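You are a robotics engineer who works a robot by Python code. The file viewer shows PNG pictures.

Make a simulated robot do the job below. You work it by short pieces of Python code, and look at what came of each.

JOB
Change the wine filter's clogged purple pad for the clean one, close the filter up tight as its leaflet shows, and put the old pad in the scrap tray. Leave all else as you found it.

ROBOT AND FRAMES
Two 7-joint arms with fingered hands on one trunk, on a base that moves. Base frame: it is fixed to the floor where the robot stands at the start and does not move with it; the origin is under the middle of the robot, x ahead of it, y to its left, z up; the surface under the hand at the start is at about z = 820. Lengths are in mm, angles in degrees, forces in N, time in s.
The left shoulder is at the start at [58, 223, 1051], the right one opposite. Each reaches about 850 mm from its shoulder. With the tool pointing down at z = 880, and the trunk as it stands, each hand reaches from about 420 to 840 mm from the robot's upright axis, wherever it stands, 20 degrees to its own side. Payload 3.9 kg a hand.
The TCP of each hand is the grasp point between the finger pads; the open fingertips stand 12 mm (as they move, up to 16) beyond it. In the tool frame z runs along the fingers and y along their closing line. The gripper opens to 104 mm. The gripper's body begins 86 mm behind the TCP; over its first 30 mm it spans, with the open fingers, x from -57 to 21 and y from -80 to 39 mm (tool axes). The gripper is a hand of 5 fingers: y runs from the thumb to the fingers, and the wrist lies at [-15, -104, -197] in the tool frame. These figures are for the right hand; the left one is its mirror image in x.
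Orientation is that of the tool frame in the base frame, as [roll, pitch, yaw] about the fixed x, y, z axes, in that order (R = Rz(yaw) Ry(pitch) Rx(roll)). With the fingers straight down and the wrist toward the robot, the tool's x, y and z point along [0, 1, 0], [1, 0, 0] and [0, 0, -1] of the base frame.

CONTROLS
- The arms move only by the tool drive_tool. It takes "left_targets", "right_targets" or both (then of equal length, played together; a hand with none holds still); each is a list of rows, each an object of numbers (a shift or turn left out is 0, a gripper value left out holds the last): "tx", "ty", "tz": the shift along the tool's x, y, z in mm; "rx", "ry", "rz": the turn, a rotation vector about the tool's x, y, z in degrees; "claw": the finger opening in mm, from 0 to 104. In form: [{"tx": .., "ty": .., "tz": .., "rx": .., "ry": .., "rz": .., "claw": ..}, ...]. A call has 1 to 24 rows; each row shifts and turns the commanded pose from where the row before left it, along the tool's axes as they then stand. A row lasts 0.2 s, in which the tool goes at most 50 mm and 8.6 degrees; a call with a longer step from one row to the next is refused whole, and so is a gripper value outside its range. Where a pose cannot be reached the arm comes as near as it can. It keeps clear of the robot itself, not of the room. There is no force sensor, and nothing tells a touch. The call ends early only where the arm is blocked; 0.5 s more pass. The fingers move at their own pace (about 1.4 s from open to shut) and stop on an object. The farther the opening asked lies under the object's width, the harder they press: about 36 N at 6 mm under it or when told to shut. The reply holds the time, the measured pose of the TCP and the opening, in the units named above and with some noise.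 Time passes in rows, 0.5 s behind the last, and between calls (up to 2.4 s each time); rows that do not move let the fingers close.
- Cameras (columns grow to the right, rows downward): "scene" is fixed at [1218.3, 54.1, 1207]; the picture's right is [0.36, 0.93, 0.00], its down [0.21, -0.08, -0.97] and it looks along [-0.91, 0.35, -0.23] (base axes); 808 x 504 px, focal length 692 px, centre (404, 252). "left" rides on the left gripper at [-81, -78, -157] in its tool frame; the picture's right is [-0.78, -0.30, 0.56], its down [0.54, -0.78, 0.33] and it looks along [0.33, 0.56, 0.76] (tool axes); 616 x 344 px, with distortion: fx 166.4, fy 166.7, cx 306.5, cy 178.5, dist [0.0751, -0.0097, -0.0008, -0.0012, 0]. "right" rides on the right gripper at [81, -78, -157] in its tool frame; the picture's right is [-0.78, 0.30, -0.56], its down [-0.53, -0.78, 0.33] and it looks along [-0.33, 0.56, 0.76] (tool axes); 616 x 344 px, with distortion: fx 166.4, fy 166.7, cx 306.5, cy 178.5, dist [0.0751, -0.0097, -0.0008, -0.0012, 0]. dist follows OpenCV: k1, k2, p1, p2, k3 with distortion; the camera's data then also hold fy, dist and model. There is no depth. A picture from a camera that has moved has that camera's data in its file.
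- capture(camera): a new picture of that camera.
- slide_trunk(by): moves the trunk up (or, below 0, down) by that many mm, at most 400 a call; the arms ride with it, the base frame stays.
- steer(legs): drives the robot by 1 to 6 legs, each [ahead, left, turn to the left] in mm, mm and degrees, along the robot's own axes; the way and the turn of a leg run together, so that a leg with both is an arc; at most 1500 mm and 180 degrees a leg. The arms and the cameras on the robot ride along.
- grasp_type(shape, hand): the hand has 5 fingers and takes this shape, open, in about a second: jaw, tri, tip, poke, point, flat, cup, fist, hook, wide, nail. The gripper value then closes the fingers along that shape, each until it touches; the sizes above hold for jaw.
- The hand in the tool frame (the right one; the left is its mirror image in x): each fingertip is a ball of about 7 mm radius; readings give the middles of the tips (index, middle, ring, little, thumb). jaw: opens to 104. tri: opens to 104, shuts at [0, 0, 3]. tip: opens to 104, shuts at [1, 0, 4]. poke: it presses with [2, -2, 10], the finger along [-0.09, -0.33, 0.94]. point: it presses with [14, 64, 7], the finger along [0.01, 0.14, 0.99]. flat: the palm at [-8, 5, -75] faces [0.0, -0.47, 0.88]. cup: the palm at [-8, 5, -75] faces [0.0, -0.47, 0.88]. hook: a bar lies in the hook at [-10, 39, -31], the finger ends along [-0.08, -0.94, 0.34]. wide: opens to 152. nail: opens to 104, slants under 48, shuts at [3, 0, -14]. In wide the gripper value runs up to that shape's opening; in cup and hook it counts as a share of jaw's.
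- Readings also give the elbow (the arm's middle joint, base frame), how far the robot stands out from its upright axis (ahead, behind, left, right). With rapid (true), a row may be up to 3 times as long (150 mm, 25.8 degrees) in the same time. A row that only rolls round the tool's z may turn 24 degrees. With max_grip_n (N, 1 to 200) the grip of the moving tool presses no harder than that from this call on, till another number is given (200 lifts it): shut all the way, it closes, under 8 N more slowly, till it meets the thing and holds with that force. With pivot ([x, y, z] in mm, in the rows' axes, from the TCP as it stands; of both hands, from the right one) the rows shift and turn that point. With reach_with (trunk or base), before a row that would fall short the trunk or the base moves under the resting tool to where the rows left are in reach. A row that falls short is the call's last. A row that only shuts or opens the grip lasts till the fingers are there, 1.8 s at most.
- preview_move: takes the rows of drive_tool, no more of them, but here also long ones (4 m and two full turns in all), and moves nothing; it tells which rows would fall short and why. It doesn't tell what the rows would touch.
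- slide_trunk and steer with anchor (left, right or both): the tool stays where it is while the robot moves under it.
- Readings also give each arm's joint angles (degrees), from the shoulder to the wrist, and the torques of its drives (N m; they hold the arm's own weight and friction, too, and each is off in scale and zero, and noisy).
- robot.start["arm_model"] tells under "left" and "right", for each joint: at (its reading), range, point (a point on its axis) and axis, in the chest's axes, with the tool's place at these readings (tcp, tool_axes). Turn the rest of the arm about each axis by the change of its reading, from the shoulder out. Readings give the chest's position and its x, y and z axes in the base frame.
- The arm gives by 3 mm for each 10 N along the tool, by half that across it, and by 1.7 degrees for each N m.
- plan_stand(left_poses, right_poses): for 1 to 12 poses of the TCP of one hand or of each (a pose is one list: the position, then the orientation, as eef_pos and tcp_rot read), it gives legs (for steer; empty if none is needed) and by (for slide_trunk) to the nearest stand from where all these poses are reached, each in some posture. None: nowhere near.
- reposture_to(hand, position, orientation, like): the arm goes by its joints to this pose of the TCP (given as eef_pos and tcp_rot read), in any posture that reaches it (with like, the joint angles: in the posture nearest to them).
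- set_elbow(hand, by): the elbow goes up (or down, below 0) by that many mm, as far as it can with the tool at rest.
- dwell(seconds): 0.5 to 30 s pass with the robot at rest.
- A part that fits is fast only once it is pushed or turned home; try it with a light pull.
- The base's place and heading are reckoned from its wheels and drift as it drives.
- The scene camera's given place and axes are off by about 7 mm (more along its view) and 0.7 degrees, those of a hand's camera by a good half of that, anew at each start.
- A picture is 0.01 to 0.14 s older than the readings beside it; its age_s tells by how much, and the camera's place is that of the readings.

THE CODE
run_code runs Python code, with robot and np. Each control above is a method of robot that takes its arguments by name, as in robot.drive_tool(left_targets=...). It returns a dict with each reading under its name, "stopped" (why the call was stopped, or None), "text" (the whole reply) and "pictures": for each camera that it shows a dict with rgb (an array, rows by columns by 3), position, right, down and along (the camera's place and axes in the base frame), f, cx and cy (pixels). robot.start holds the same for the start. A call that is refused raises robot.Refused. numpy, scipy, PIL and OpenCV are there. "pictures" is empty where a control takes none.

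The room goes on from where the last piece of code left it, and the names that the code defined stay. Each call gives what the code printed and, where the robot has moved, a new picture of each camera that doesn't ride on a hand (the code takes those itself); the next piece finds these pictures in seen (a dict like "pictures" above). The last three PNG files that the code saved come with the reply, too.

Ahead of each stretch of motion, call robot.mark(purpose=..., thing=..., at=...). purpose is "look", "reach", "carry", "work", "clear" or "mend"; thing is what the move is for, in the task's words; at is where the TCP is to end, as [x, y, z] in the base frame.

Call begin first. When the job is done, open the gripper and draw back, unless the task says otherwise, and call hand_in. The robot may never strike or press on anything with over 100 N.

Request:
begin()

```text
The code runs in /workdir/runs/start0.
t: 0.0
left_eef_pos: [345.6, 376.8, 1086.5]
left_tcp_rot: [-179.9, 0.1, 90.1]
left_grip_width: 103.5
left_shape: jaw
left_fingertips: [[-6.1, 58.1, 3.3], [11.6, 58.8, 4.9], [27.9, 59.3, -0.8], [42.9, 57.1, -18.7], [-0.3, -57.9, 2.3]]
left_joint angles: [29.6, 96.8, 28.6, 122.3, 101.6, -96.1, 35.5]
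left_joint torques: [5.15, 14.7, 5.22, -2.98, -0.26, 0.46, 0.05]
left_elbow: [56.7, 545.1, 1101.5]
right_eef_pos: [432.5, 62.3, 1068.9]
right_tcp_rot: [-179.9, 0.2, 90.0]
right_grip_width: 103.4
right_shape: jaw
right_fingertips: [[5.4, 58.2, 2.8], [-11.5, 59.4, 3.9], [-27.8, 59.8, 0.2], [-43.5, 56.3, -18.7], [0.1, -59.6, 2.6]]
right_joint angles: [121.4, 6.9, -71.5, 99.6, -102.7, 108.4, -91.7]
right_joint torques: [10.63, 2.13, 7.86, -2.45, -0.87, -0.05, 0.05]
right_elbow: [361.1, -242.2, 1177.0]
trunk travel left (down, up): [-175.0, 216.0]
robot x, y, heading: [-1.9, 0.5, 0.1]
stands out: [509.0, 424.0, 620.0, 302.0]
chest position: [19.3, 1.7, 1056.7]
chest axes: [[0.9859, -0.0004, -0.1674], [0.0, 1.0, -0.0021], [0.1674, 0.0021, 0.9859]]
at 0 s; pictures: scene
```

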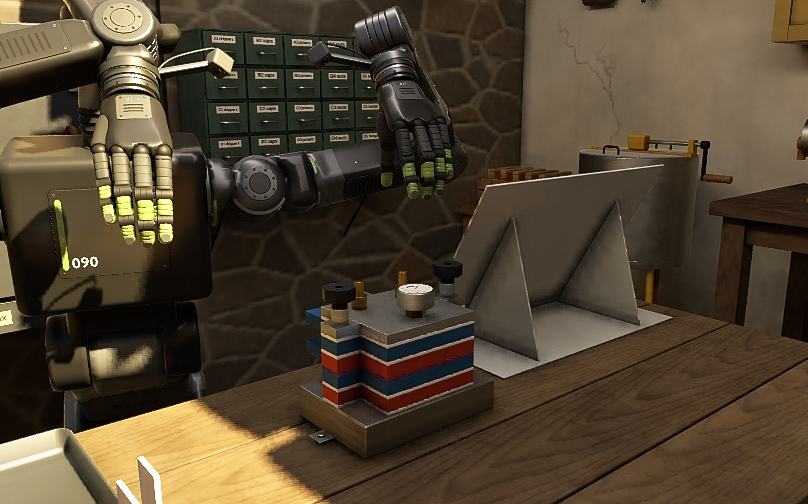

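```python
from PIL import Image
import json
print({k:v for k,v in robot.start.items() if k not in ('pictures','text')})
P={}
for c in ['scene','left','right']:
    r=robot.capture(camera=c)
    p=r['pictures'][c]; P[c]=p
    print(c,{k:v for k,v in p.items() if k!='rgb'})
    im=Image.fromarray(p['rgb']); im.resize((im.width*2,im.height*2),Image.LANCZOS).save(c+'.png')
```

```text
{'stopped': None, 't': 0.0, 'left_eef_pos': [345.6, 376.8, 1086.5], 'left_tcp_rot': [-179.9, 0.1, 90.1], 'left_grip_width': 103.5, 'left_shape': 'jaw', 'left_fingertips': [[-6.1, 58.1, 3.3], [11.6, 58.8, 4.9], [27.9, 59.3, -0.8], [42.9, 57.1, -18.7], [-0.3, -57.9, 2.3]], 'left_joint angles': [29.6, 96.8, 28.6, 122.3, 101.6, -96.1, 35.5], 'left_joint torques': [5.15, 14.7, 5.22, -2.98, -0.26, 0.46, 0.05], 'left_elbow': [56.7, 545.1, 1101.5], 'right_eef_pos': [432.5, 62.3, 1068.9], 'right_tcp_rot': [-179.9, 0.2, 90.0], 'right_grip_width': 103.4, 'right_shape': 'jaw', 'right_fingertips': [[5.4, 58.2, 2.8], [-11.5, 59.4, 3.9], [-27.8, 59.8, 0.2], [-43.5, 56.3, -18.7], [0.1, -59.6, 2.6]], 'right_joint angles': [121.4, 6.9, -71.5, 99.6, -102.7, 108.4, -91.7], 'right_joint torques': [10.63, 2.13, 7.86, -2.45, -0.87, -0.05, 0.05], 'right_elbow': [361.1, -242.2, 1177.0], 'trunk travel left (down, up)': [-175.0, 216.0], 'robot x, y, heading': [-1.9, 0.5, 0.1], 'stands out': [509.0, 424.0, 620.0, 302.0], 'chest position': [19.3, 1.7, 1056.7], 'chest axes': [[0.9859, -0.0004, -0.1674], [0.0, 1.0, -0.0021], [0.1674, 0.0021, 0.9859]], 'arm_model': {'left': {'at': [29.55, 96.79, 28.6, 122.29, 101.62, -96.13, 35.51], 'range': [[-66.0, 170.0], [-23.0, 147.0], [-147.0, 147.0], [2.0, 144.0], [-164.0, 164.0], [-115.0, 115.0], [-172.0, 172.0]], 'point': [[38.9, 151.3, 0.8], [38.9, 220.8, 1.0], [33.1, 318.4, 11.3],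 [30.2, 544.9, 52.3], [81.1, 505.0, 126.9], [179.5, 385.8, 262.6], [219.5, 385.9, 224.9]], 'axis': [[0.0004, -1.0, -0.0021], [0.8695, -0.0007, 0.494], [0.0587, -0.9928, -0.1049], [0.8468, 0.1052, -0.5214], [-0.4782, 0.5795, -0.6599], [-0.3985, -0.8128, -0.425], [-0.7271, -0.0025, 0.6866]], 'slides': [False, False, False, False, False, False, False], 'tcp': [315.5, 371.4, 85.6], 'tool_axes': [[-0.0004, 1.0, 0.0032], [0.9859, -0.0001, 0.1675], [0.1675, 0.0032, -0.9859]]}, 'right': {'at': [121.43, 6.87, -71.52, 99.62, -102.74, 108.36, -91.74], 'range': [[-66.0, 170.0], [-23.0, 147.0], [-147.0, 147.0], [2.0, 144.0], [-164.0, 164.0], [-115.0, 115.0], [-172.0, 172.0]], 'point': [[39.0, -155.8, 0.2], [39.0, -225.3, 0.0], [122.2, -237.1, 51.0], [315.0, -245.9, 176.4], [311.2, -153.4, 211.0], [268.1, 41.5, 260.4], [308.0, 41.6, 222.6]], 'axis': [[0.0004, -1.0, -0.0021], [0.5223, 0.002, -0.8528], [0.8467, -0.1203, 0.5183], [-0.5275, -0.3165, 0.7884], [-0.2097, 0.9478, 0.2402], [-0.6867, 0.0321, -0.7263], [0.7267, 0.0026, -0.687]], 'slides': [False, False, False, False, False, False, False], 'tcp': [404.0, 57.1, 83.4], 'tool_axes': [[-0.0007, 1.0, 0.0031], [0.986, 0.0002, 0.1669], [0.1669, 0.0032, -0.986]]}}}
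scene {'position': array([1218.3,   54.1, 1207. ]), 'right': array([0.3579, 0.9338, 0.    ]), 'down': array([ 0.2137, -0.0819, -0.9735]), 'along': array([-0.909 ,  0.3484, -0.2288]), 'f': 692.4, 'cx': 404.0, 'cy': 252.0, 'age_s': 0.104}
left {'position': array([ 265.8,  295.2, 1242.3]), 'right': array([-0.2976, -0.777 , -0.5547]), 'down': array([-0.7761,  0.5352, -0.3334]), 'along': array([ 0.556 ,  0.3313, -0.7624]), 'f': 166.4, 'cx': 306.5, 'cy': 178.5, 'fy': 166.7, 'dist': array([ 0.0751, -0.0097, -0.0008, -0.0012,  0.    ]), 'model': 'radial', 'age_s': 0.098}
right {'position': array([ 354.8,  143.4, 1227.1]), 'right': array([ 0.2968, -0.7768,  0.5553]), 'down': array([-0.7777, -0.5341, -0.3315]), 'along': array([ 0.5542, -0.3336, -0.7627]), 'f': 166.4, 'cx': 306.5, 'cy': 178.5, 'fy': 166.7, 'dist': array([ 0.0751, -0.0097, -0.0008, -0.0012,  0.    ]), 'model': 'radial', 'age_s': 0.118}
at 0 s; pictures: scene.png, left.png, right.png
```

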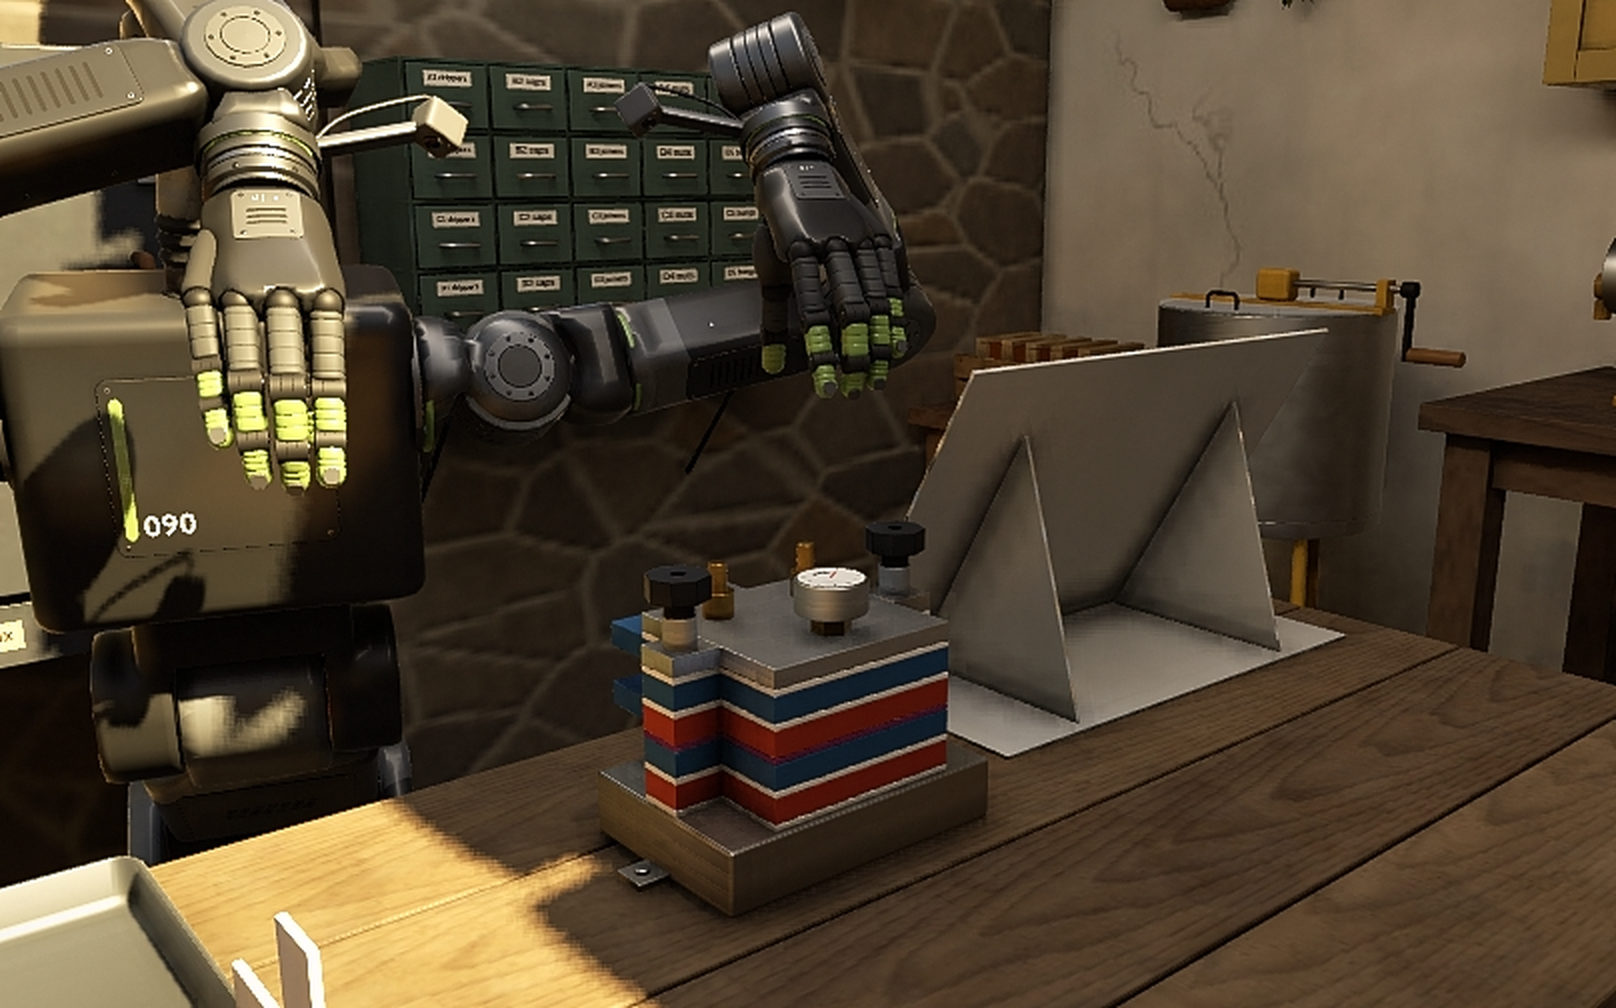

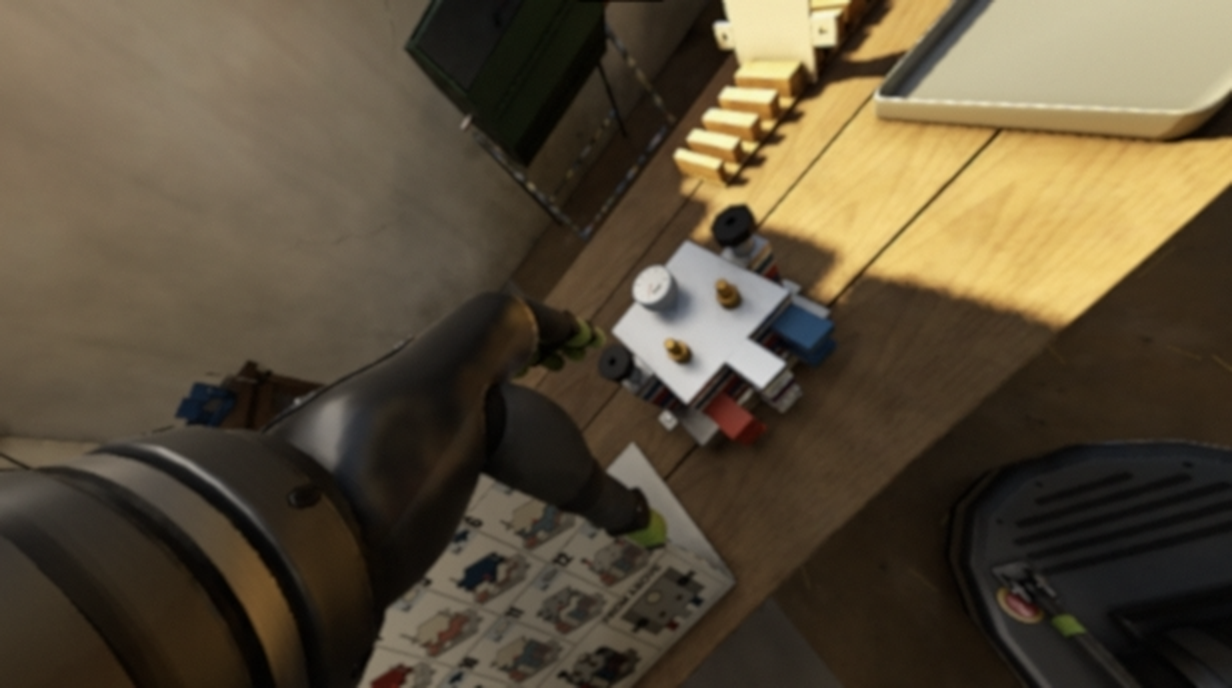

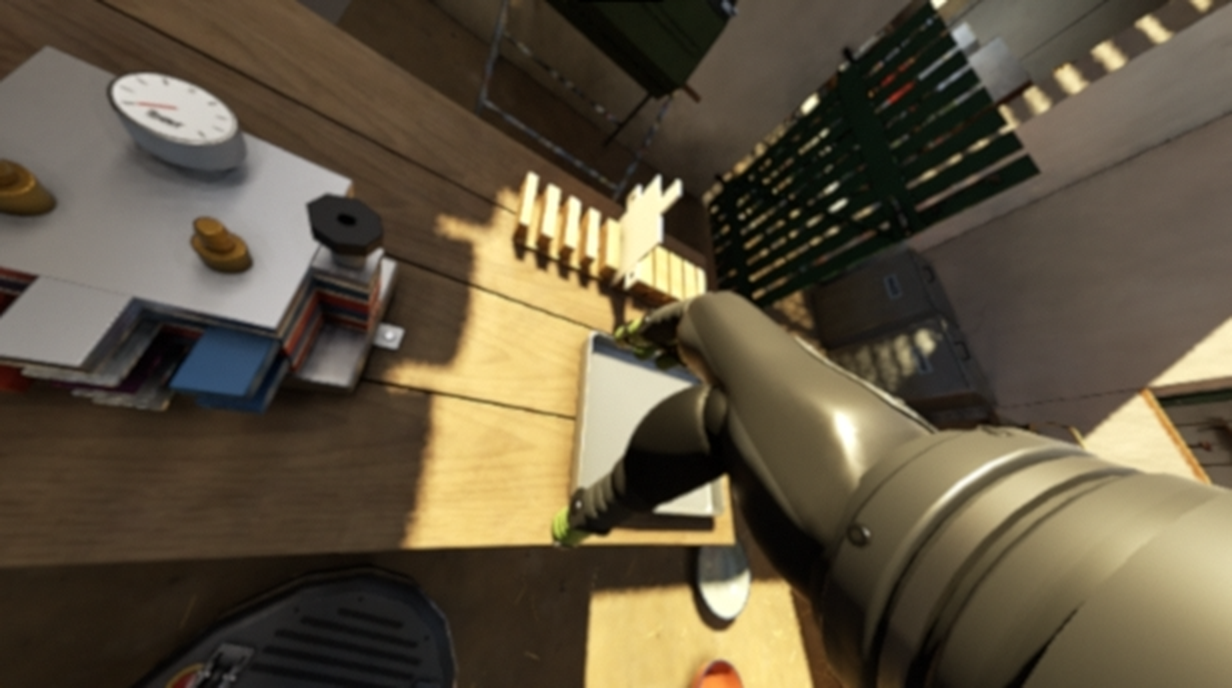

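```python
import cv2
from scipy.spatial.transform import Rotation as Rot
np.set_printoptions(precision=1,suppress=True)
def K(p): return np.array([[p['f'],0,p['cx']],[0,p.get('fy',p['f']),p['cy']],[0,0,1.]])
def D(p): return np.array(p.get('dist',np.zeros(5)),float)
def RC(p): return np.array([p['right'],p['down'],p['along']],float)
def ray(p,u,v):
    x=cv2.undistortPointsIter(np.array([[[u,v]]],float),K(p),D(p),None,None,(3,100,1e-9))[0,0]
    d=RC(p).T@np.array([x[0],x[1],1.]); return d/np.linalg.norm(d)
def onz(p,u,v,z):
    d=ray(p,u,v); o=np.array(p['position']); return o+d*(z-o[2])/d[2]
def onplane(p,u,v,p0,n):
    d=ray(p,u,v); o=np.array(p['position']); return o+d*np.dot(np.array(p0)-o,n)/np.dot(d,n)
def proj(p,X):
    X=np.asarray(X,float); sh=X.shape[:-1]
    c=(X.reshape(-1,3)-p['position'])@RC(p).T
    z=np.where(c[:,2]>1e-6,c[:,2],np.nan)
    x=c[:,0]/z;y=c[:,1]/z; k1,k2,p1,p2,k3=D(p); r2=x*x+y*y
    r2=np.where(r2<5.2,r2,np.nan)
    f=1+k1*r2+k2*r2*r2+k3*r2**3
    xd=x*f+2*p1*x*y+p2*(r2+2*x*x); yd=y*f+p1*(r2+2*y*y)+2*p2*x*y
    return np.stack([p['f']*xd+p['cx'],p.get('fy',p['f'])*yd+p['cy']],-1).reshape(sh+(2,))
def tri(*obs):
    A=np.zeros((3,3));b=np.zeros(3)
    for p,u,v in obs:
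        d=ray(p,u,v);M=np.eye(3)-np.outer(d,d);A+=M;b+=M@p['position']
    X=np.linalg.solve(A,b)
    return X,[np.round(proj(p,X)-[u,v],1) for p,u,v in obs]
def remap(p,X):
    uv=np.nan_to_num(proj(p,X),nan=-10).astype(np.float32)
    return cv2.remap(p['rgb'],uv[...,0],uv[...,1],cv2.INTER_CUBIC)
def top(p,z,x0,x1,y0,y1,s=2,grid=50,name=None):
    xs=np.arange(x1,x0,-1/s); ys=np.arange(y1,y0,-1/s)
    X=np.stack(list(np.meshgrid(xs,ys,indexing='ij'))+[np.full((len(xs),len(ys)),z)],-1)
    im=remap(p,X).copy()
    if grid:
        for x in range(int(np.ceil(x0/grid))*grid,int(x1),grid):
            r=int((x1-x)*s); cv2.line(im,(0,r),(15,r),(0,255,255),1); cv2.putText(im,str(x),(16,r+4),0,0.4,(0,255,255),1)
            for y in range(int(np.ceil(y0/grid))*grid,int(y1),grid):
                c=int((y1-y)*s); cv2.drawMarker(im,(c,r),(0,255,255),0,6,1)
        for y in range(int(np.ceil(y0/grid))*grid,int(y1),grid):
            c=int((y1-y)*s); cv2.putText(im,str(y),(c-12,12),0,0.4,(0,255,255),1)
    if name: Image.fromarray(im).save(name)
    return im
def crop(p,u0,v0,u1,v1,s=6,name=None,gain=1.0,gam=1.0,ticks=10):
    a=p['rgb'][v0:v1,u0:u1].astype(np.float32)/255
    a=(np.clip(a*gain,0,1)**gam*255).astype(np.uint8)
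    im=cv2.resize(a,None,fx=s,fy=s,interpolation=cv2.INTER_CUBIC)
    if ticks:
        for u in range(-(-u0//ticks)*ticks,u1,ticks):
            c=int((u-u0+.5)*s); cv2.line(im,(c,0),(c,8),(0,255,255),1)
            if u%(2*ticks)==0: cv2.putText(im,str(u),(c-12,20),0,0.4,(0,255,255),1)
        for v in range(-(-v0//ticks)*ticks,v1,ticks):
            c=int((v-v0+.5)*s); cv2.line(im,(0,c),(8,c),(0,255,255),1)
            if v%(2*ticks)==0: cv2.putText(im,str(v),(10,c+4),0,0.4,(0,255,255),1)
    if name: Image.fromarray(im).save(name)
    return im
crop(P['scene'],280,240,510,470,6,'a.png',gam=0.7)
crop(P['left'],280,80,440,240,7,'b.png',gam=0.8)
crop(P['right'],0,10,220,220,6,'c.png',gam=0.8)
```

```text
at 0 s; pictures: a.png, b.png, c.png
```

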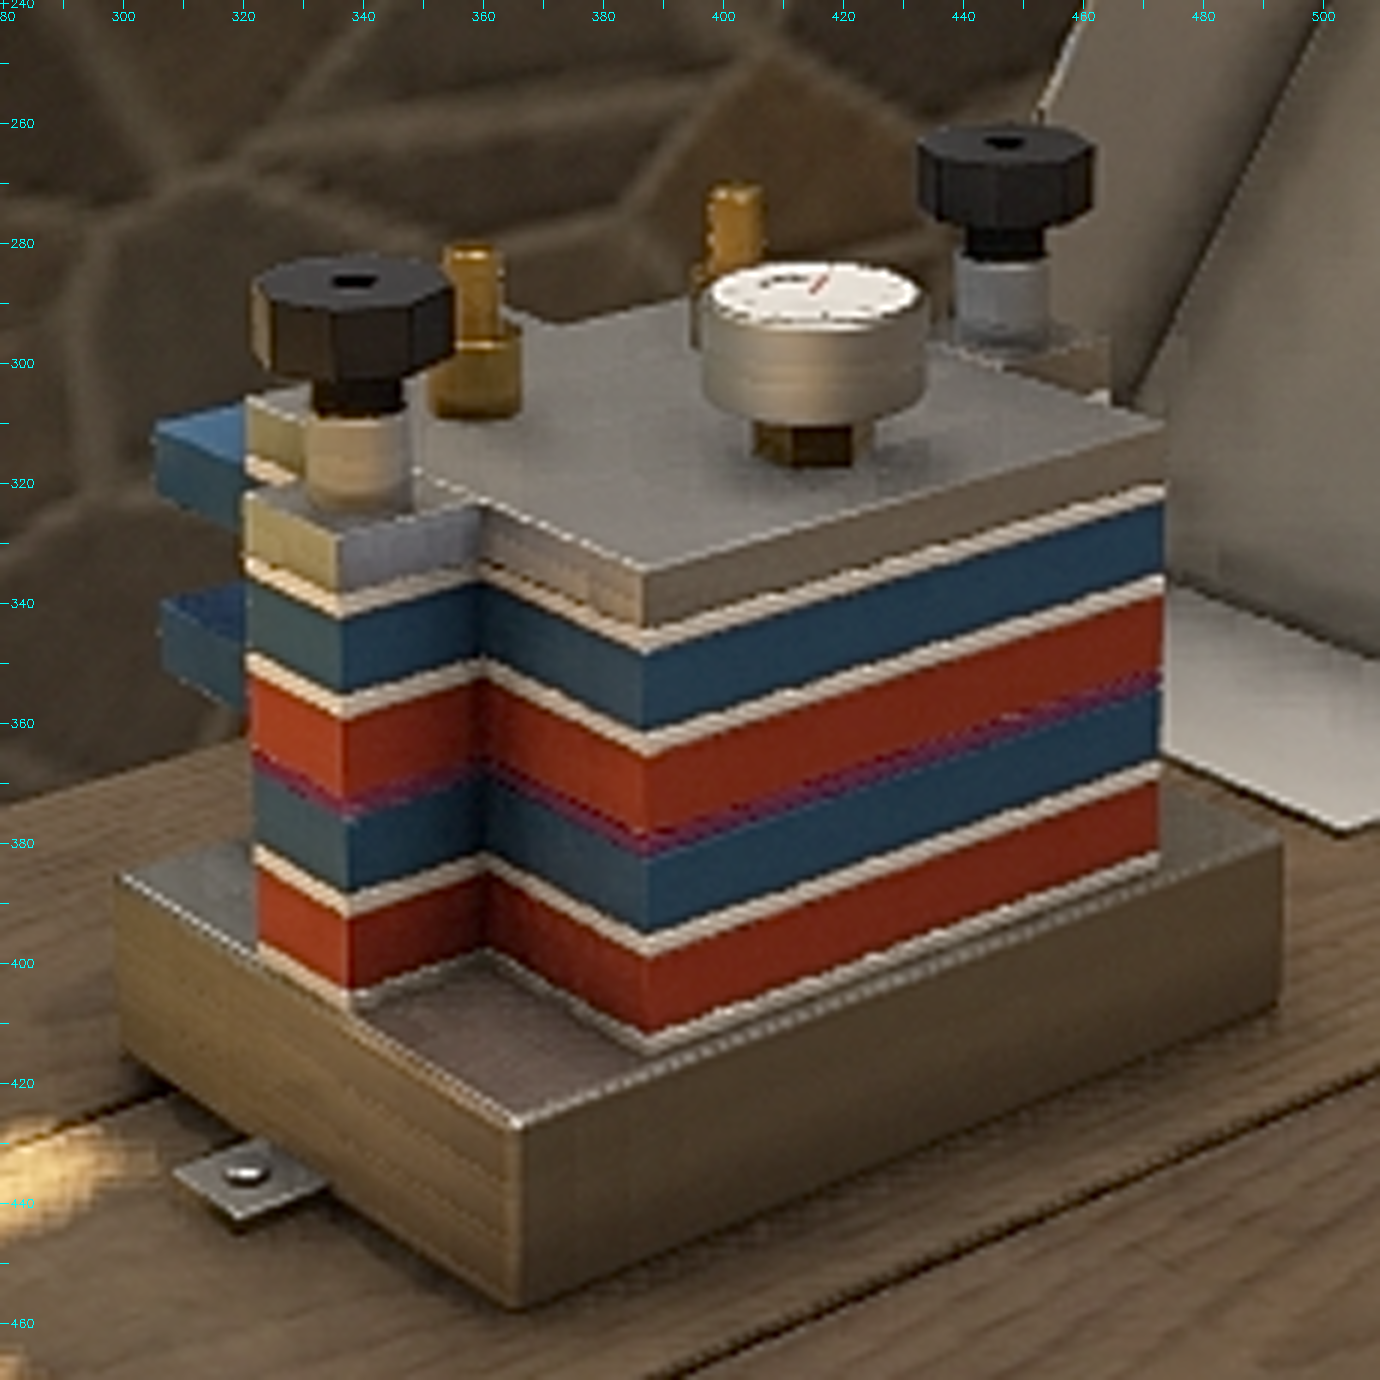

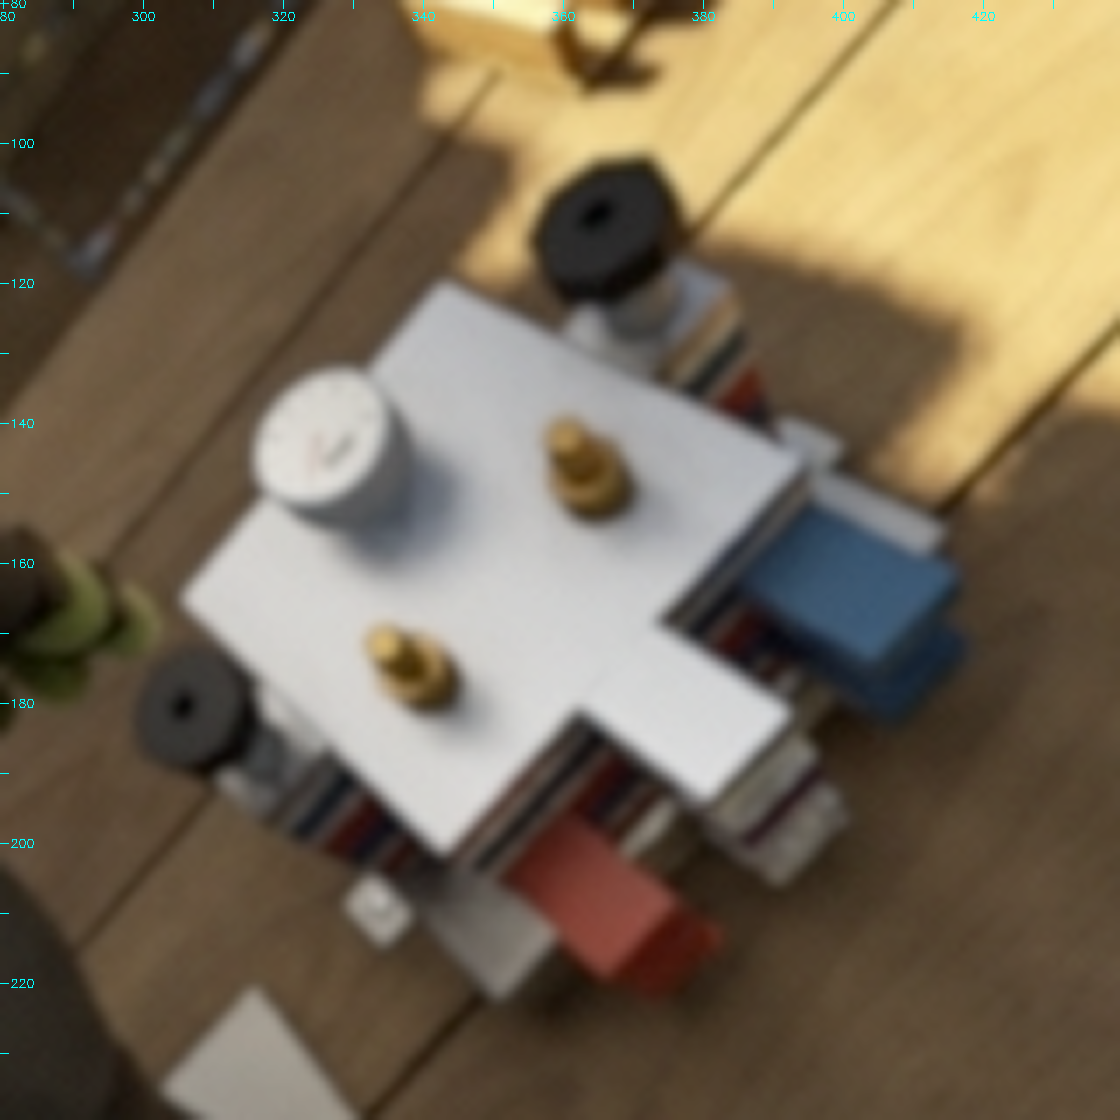

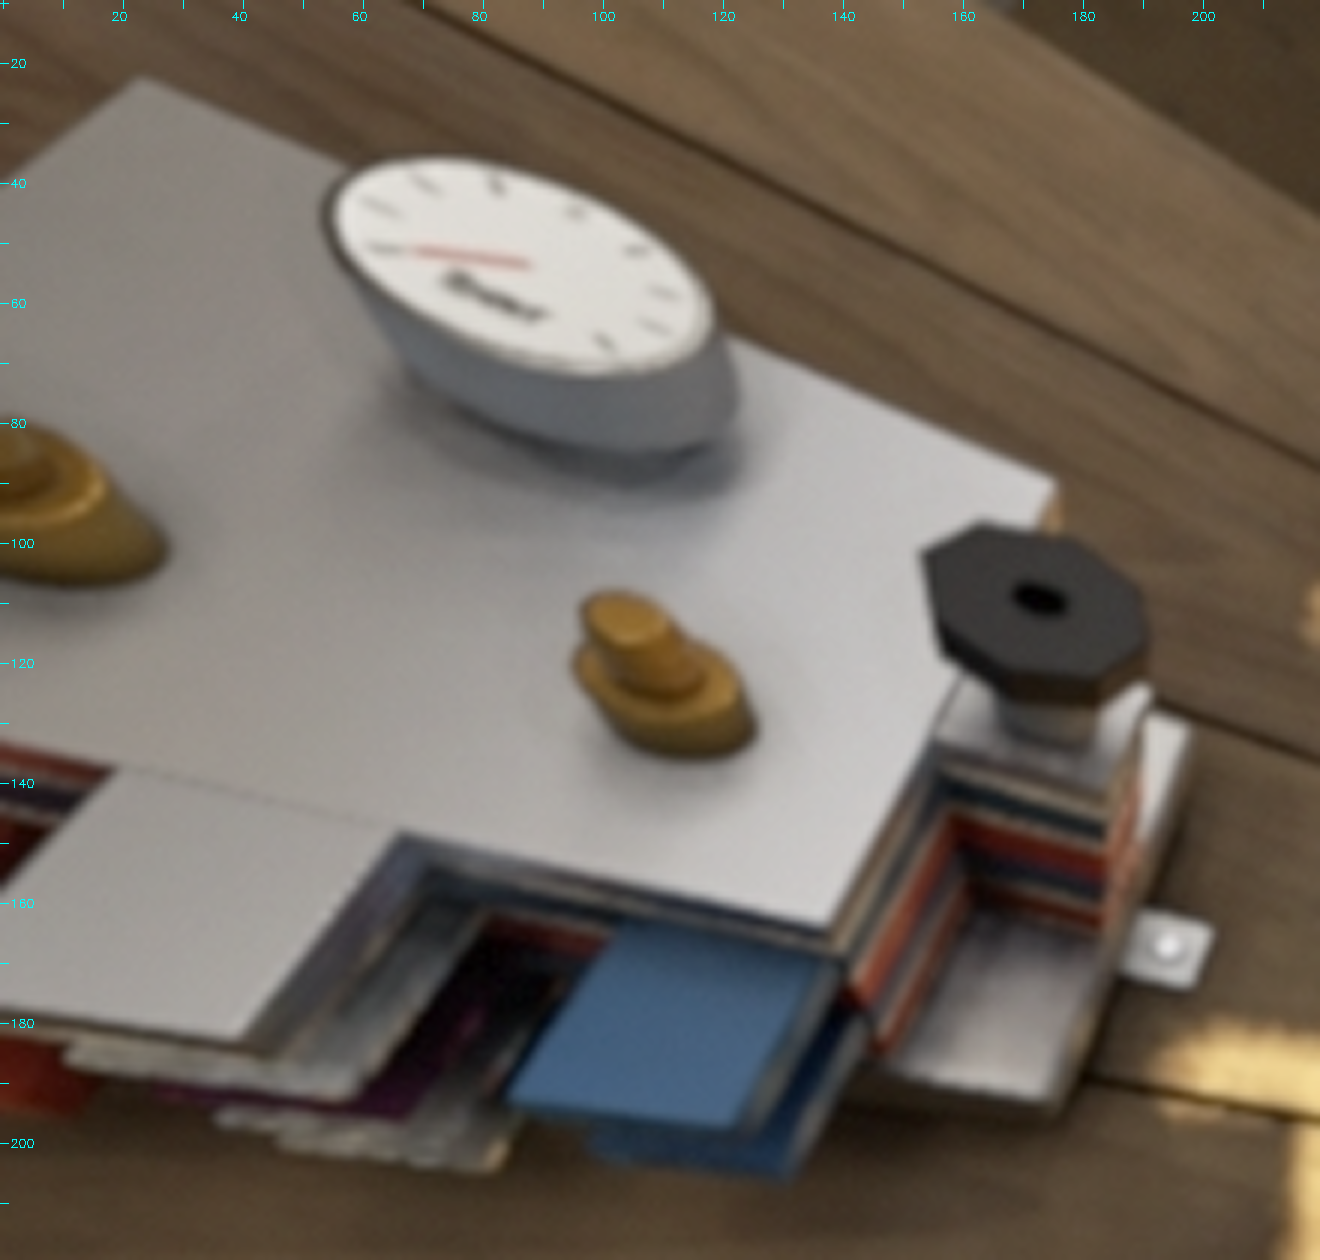

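```python
S,L,R_=P['scene'],P['left'],P['right']
def cp(u0,v0,s,x,y): return (u0+x/s-.5,v0+y/s-.5)
a=lambda x,y:(S,)+cp(280,240,6,x,y); b=lambda x,y:(L,)+cp(280,80,7,x,y); c=lambda x,y:(R_,)+cp(0,10,6,x,y)
for n,o in dict(knobR=[a(354,281),b(598,213),c(1039,598)],knobL=[a(1004,142),b(182,706)],
  gauge=[a(813,291),b(322,441),c(525,264)],
  cFR=[a(645,570),b(445,280),c(1055,483)],cFL=[a(1164,424),b(181,600),c(143,76)],
  cNR=[a(247,397),b(806,458),c(830,925)],
  nipR=[a(473,250),b(566,437),c(625,620)],nipL=[a(735,188),b(385,645)],
  tabR=[b(792,712),c(242,1040)],tabRi=[b(660,625),c(402,832)],
  blueR=[a(154,425),b(957,575),c(742,1128)],blueL=[b(862,660),c(508,1103)],
  screw=[a(247,1172),b(812,440),c(1168,943)],
  baseNR=[a(118,876),b(945,527),c(1055,1100)],
  ).items(): print(n,*tri(*o))
top(L,820,200,900,-500,800,1,50,'a.png'); top(R_,820,200,900,-600,500,1.2,50,'b.png'); top(S,820,200,900,-300,900,1,50,'c.png')
```

```text
knobR [497.8 249.7 992.5] [array([-1.9,  0.4]), array([-0. ,  0.9]), array([-0.5, -1.9])]
knobL [445.7 407.6 992.9] [array([-0.4,  0.2]), array([-0.3,  0. ])]
gauge [504.1 339.7 982. ] [array([-1.4,  1.2]), array([-0.2, -0. ]), array([-2.1, -2. ])]
cFR [555.3 286.4 950.1] [array([-2. ,  0.9]), array([0. , 0.5]), array([-0.6, -1.8])]
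cFL [513.5 411.9 949.7] [array([-0.7,  1.1]), array([ 0.3, -0.2]), array([-3.1, -2.6])]
cNR [429.6 244.2 950.3] [array([-2.8,  0.5]), array([-0.7,  0.8]), array([-1.1, -1.7])]
nipR [453.3 286.2 982.8] [array([-2.1,  0.8]), array([-0.4,  0.6]), array([-1.3, -2.1])]
nipL [431.3 351.5 984.4] [array([-1.1,  0.4]), array([-0.8,  0.2])]
tabR [374.6 279.5 949.4] [array([0.3, 0.1]), array([ 0.2, -0.5])]
tabRi [411.9 292.  949.5] [array([0., 0.]), array([ 0.1, -0. ])]
blueR [391.1 233.5 933.6] [array([-2.6,  0.6]), array([-0.4,  0.3]), array([-2.3, -1.6])]
blueL [382.1 258.7 933.6] [array([1.3, 0.6]), array([ 0.4, -1.9])]
screw [507.3 219.7 822.6] [array([-3.9, -0.3]), array([-2.1,  1.3]), array([ 0.7, -0. ])]
baseNR [437.9 211.4 854.4] [array([-3.7,  0.6]), array([-0.3,  0.5]), array([-1.6, -1.7])]
at 0 s; pictures: a.png, b.png, c.png
```

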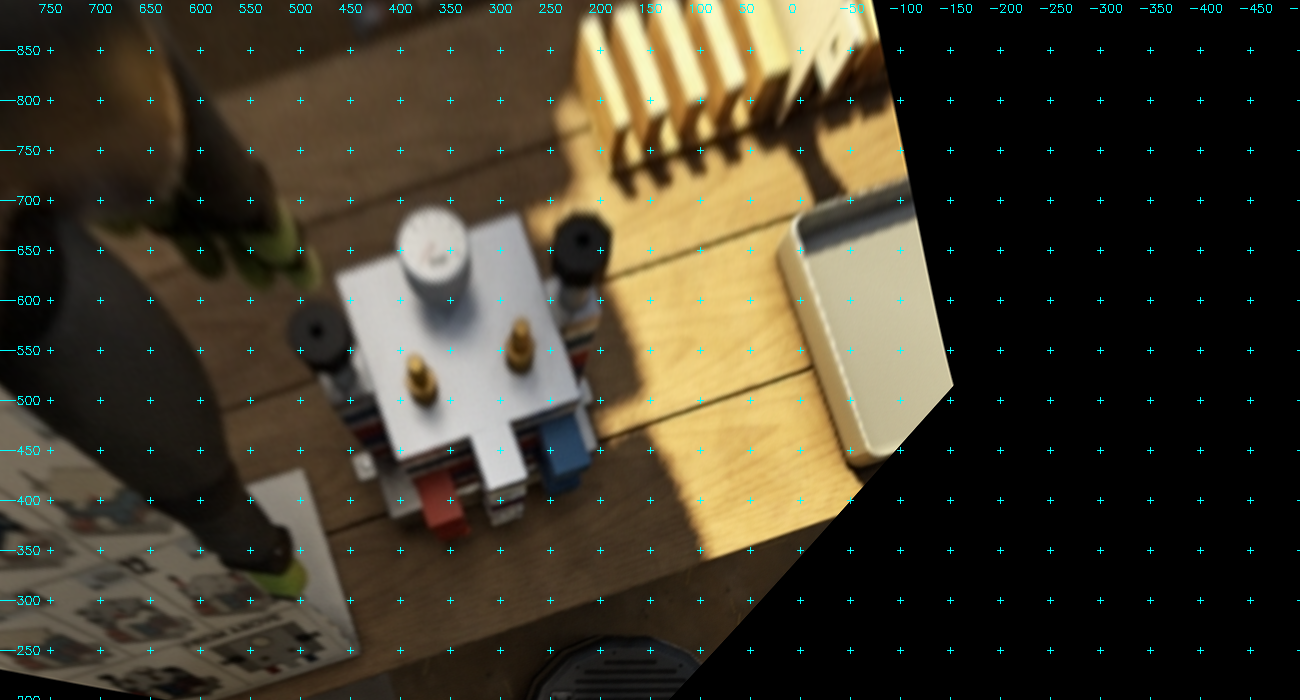

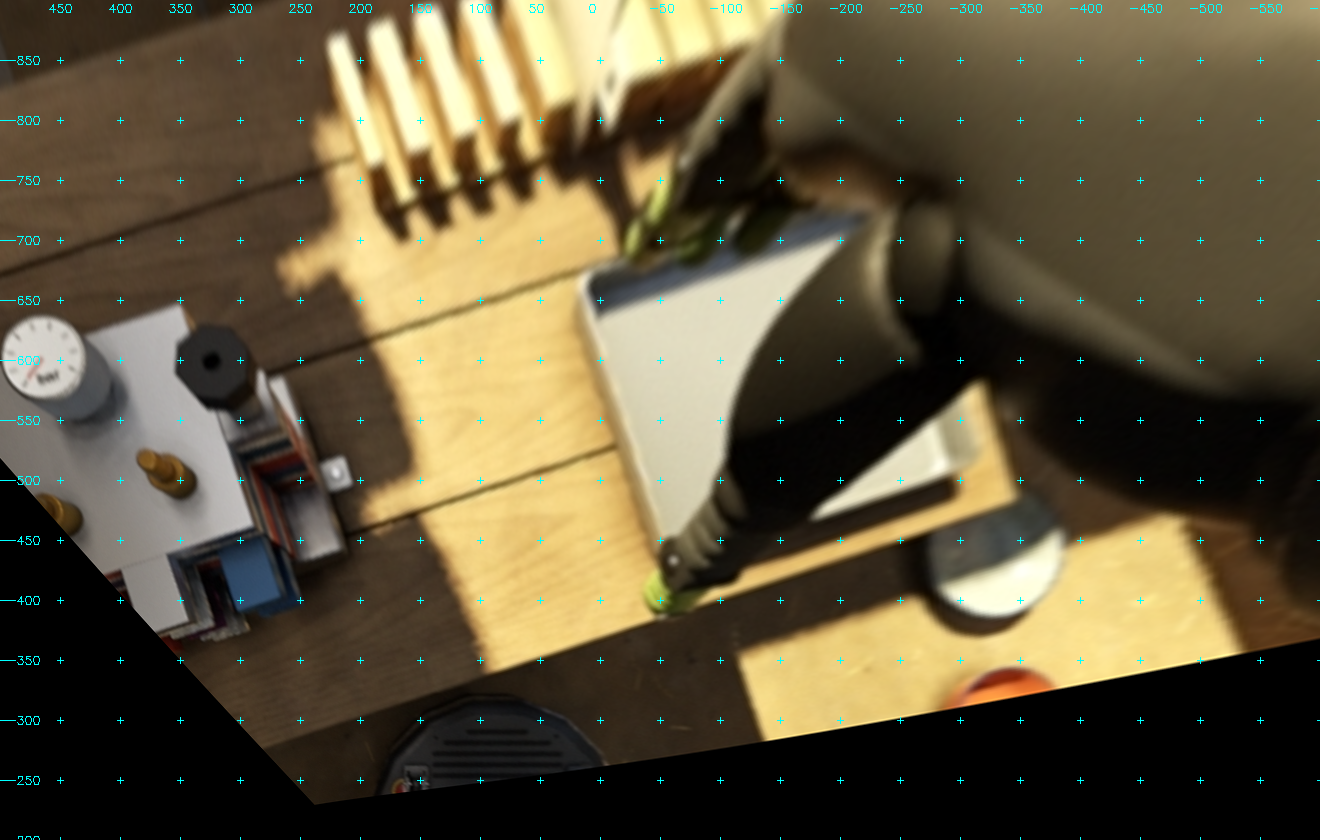

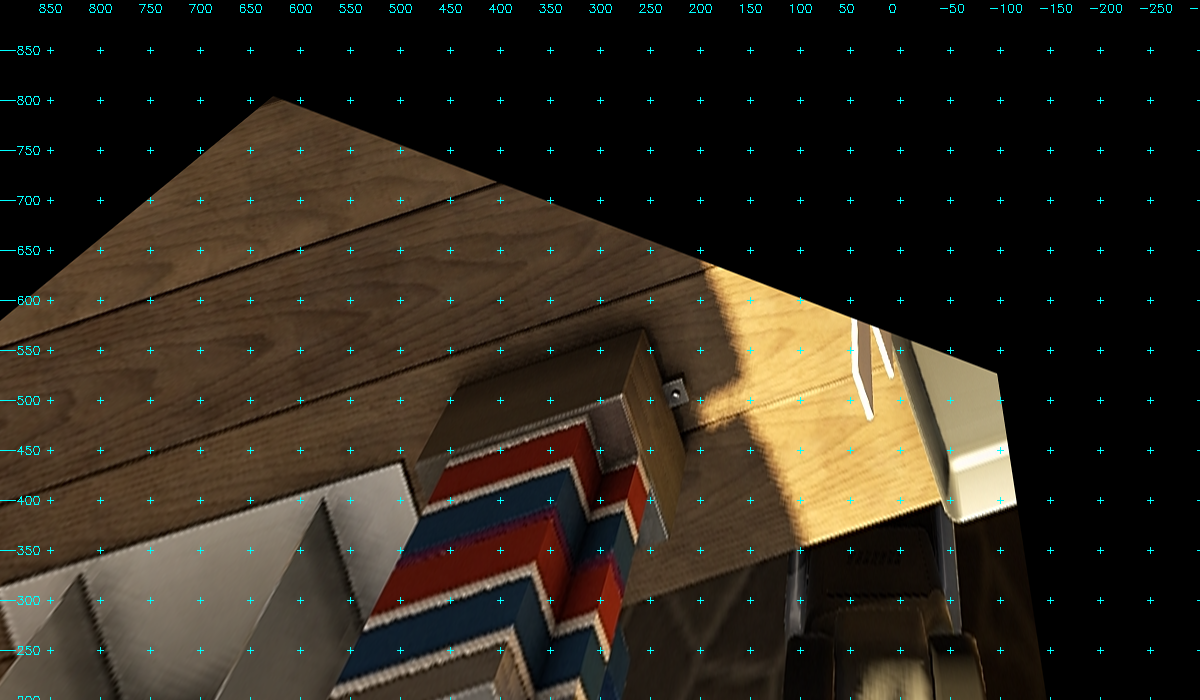

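```python
print(onz(S,672,317,821),onz(S,505,378,821),onz(L,316,221,821),onz(L,367,290,821))
th=np.radians(18.3); U=np.array([np.cos(th),np.sin(th),0]); V=np.array([-np.sin(th),np.cos(th),0]); Z=np.array([0,0,1.])
n0=onz(L,367,290,821)
tl=onplane(S,487,186,n0,V); print('top right corner',tl, (tl-n0)@U)
n1=onz(S,672,317,821); tr=onplane(S,663,165,n1,V); print(tr,(tr-n0)@U,(tr-n0)@V)
crop(L,170,220,380,344,6,'a.png',gam=0.7,gain=1.3)
crop(L,320,0,470,110,8,'b.png',gam=1.5)
crop(R_,245,75,370,175,10,'c.png',gam=1.5)
```

```text
[313.7 900.6 821. ] [440.6 500.7 821. ] [429.8 498.  821. ] [247.8 440.3 821. ]
top right corner [ 394.9  488.9 1080.7] 154.9332953201798
[ 274.2  887.5 1081.7] 165.5136411763397 416.33169855899797
at 0 s; pictures: a.png, b.png, c.png
```

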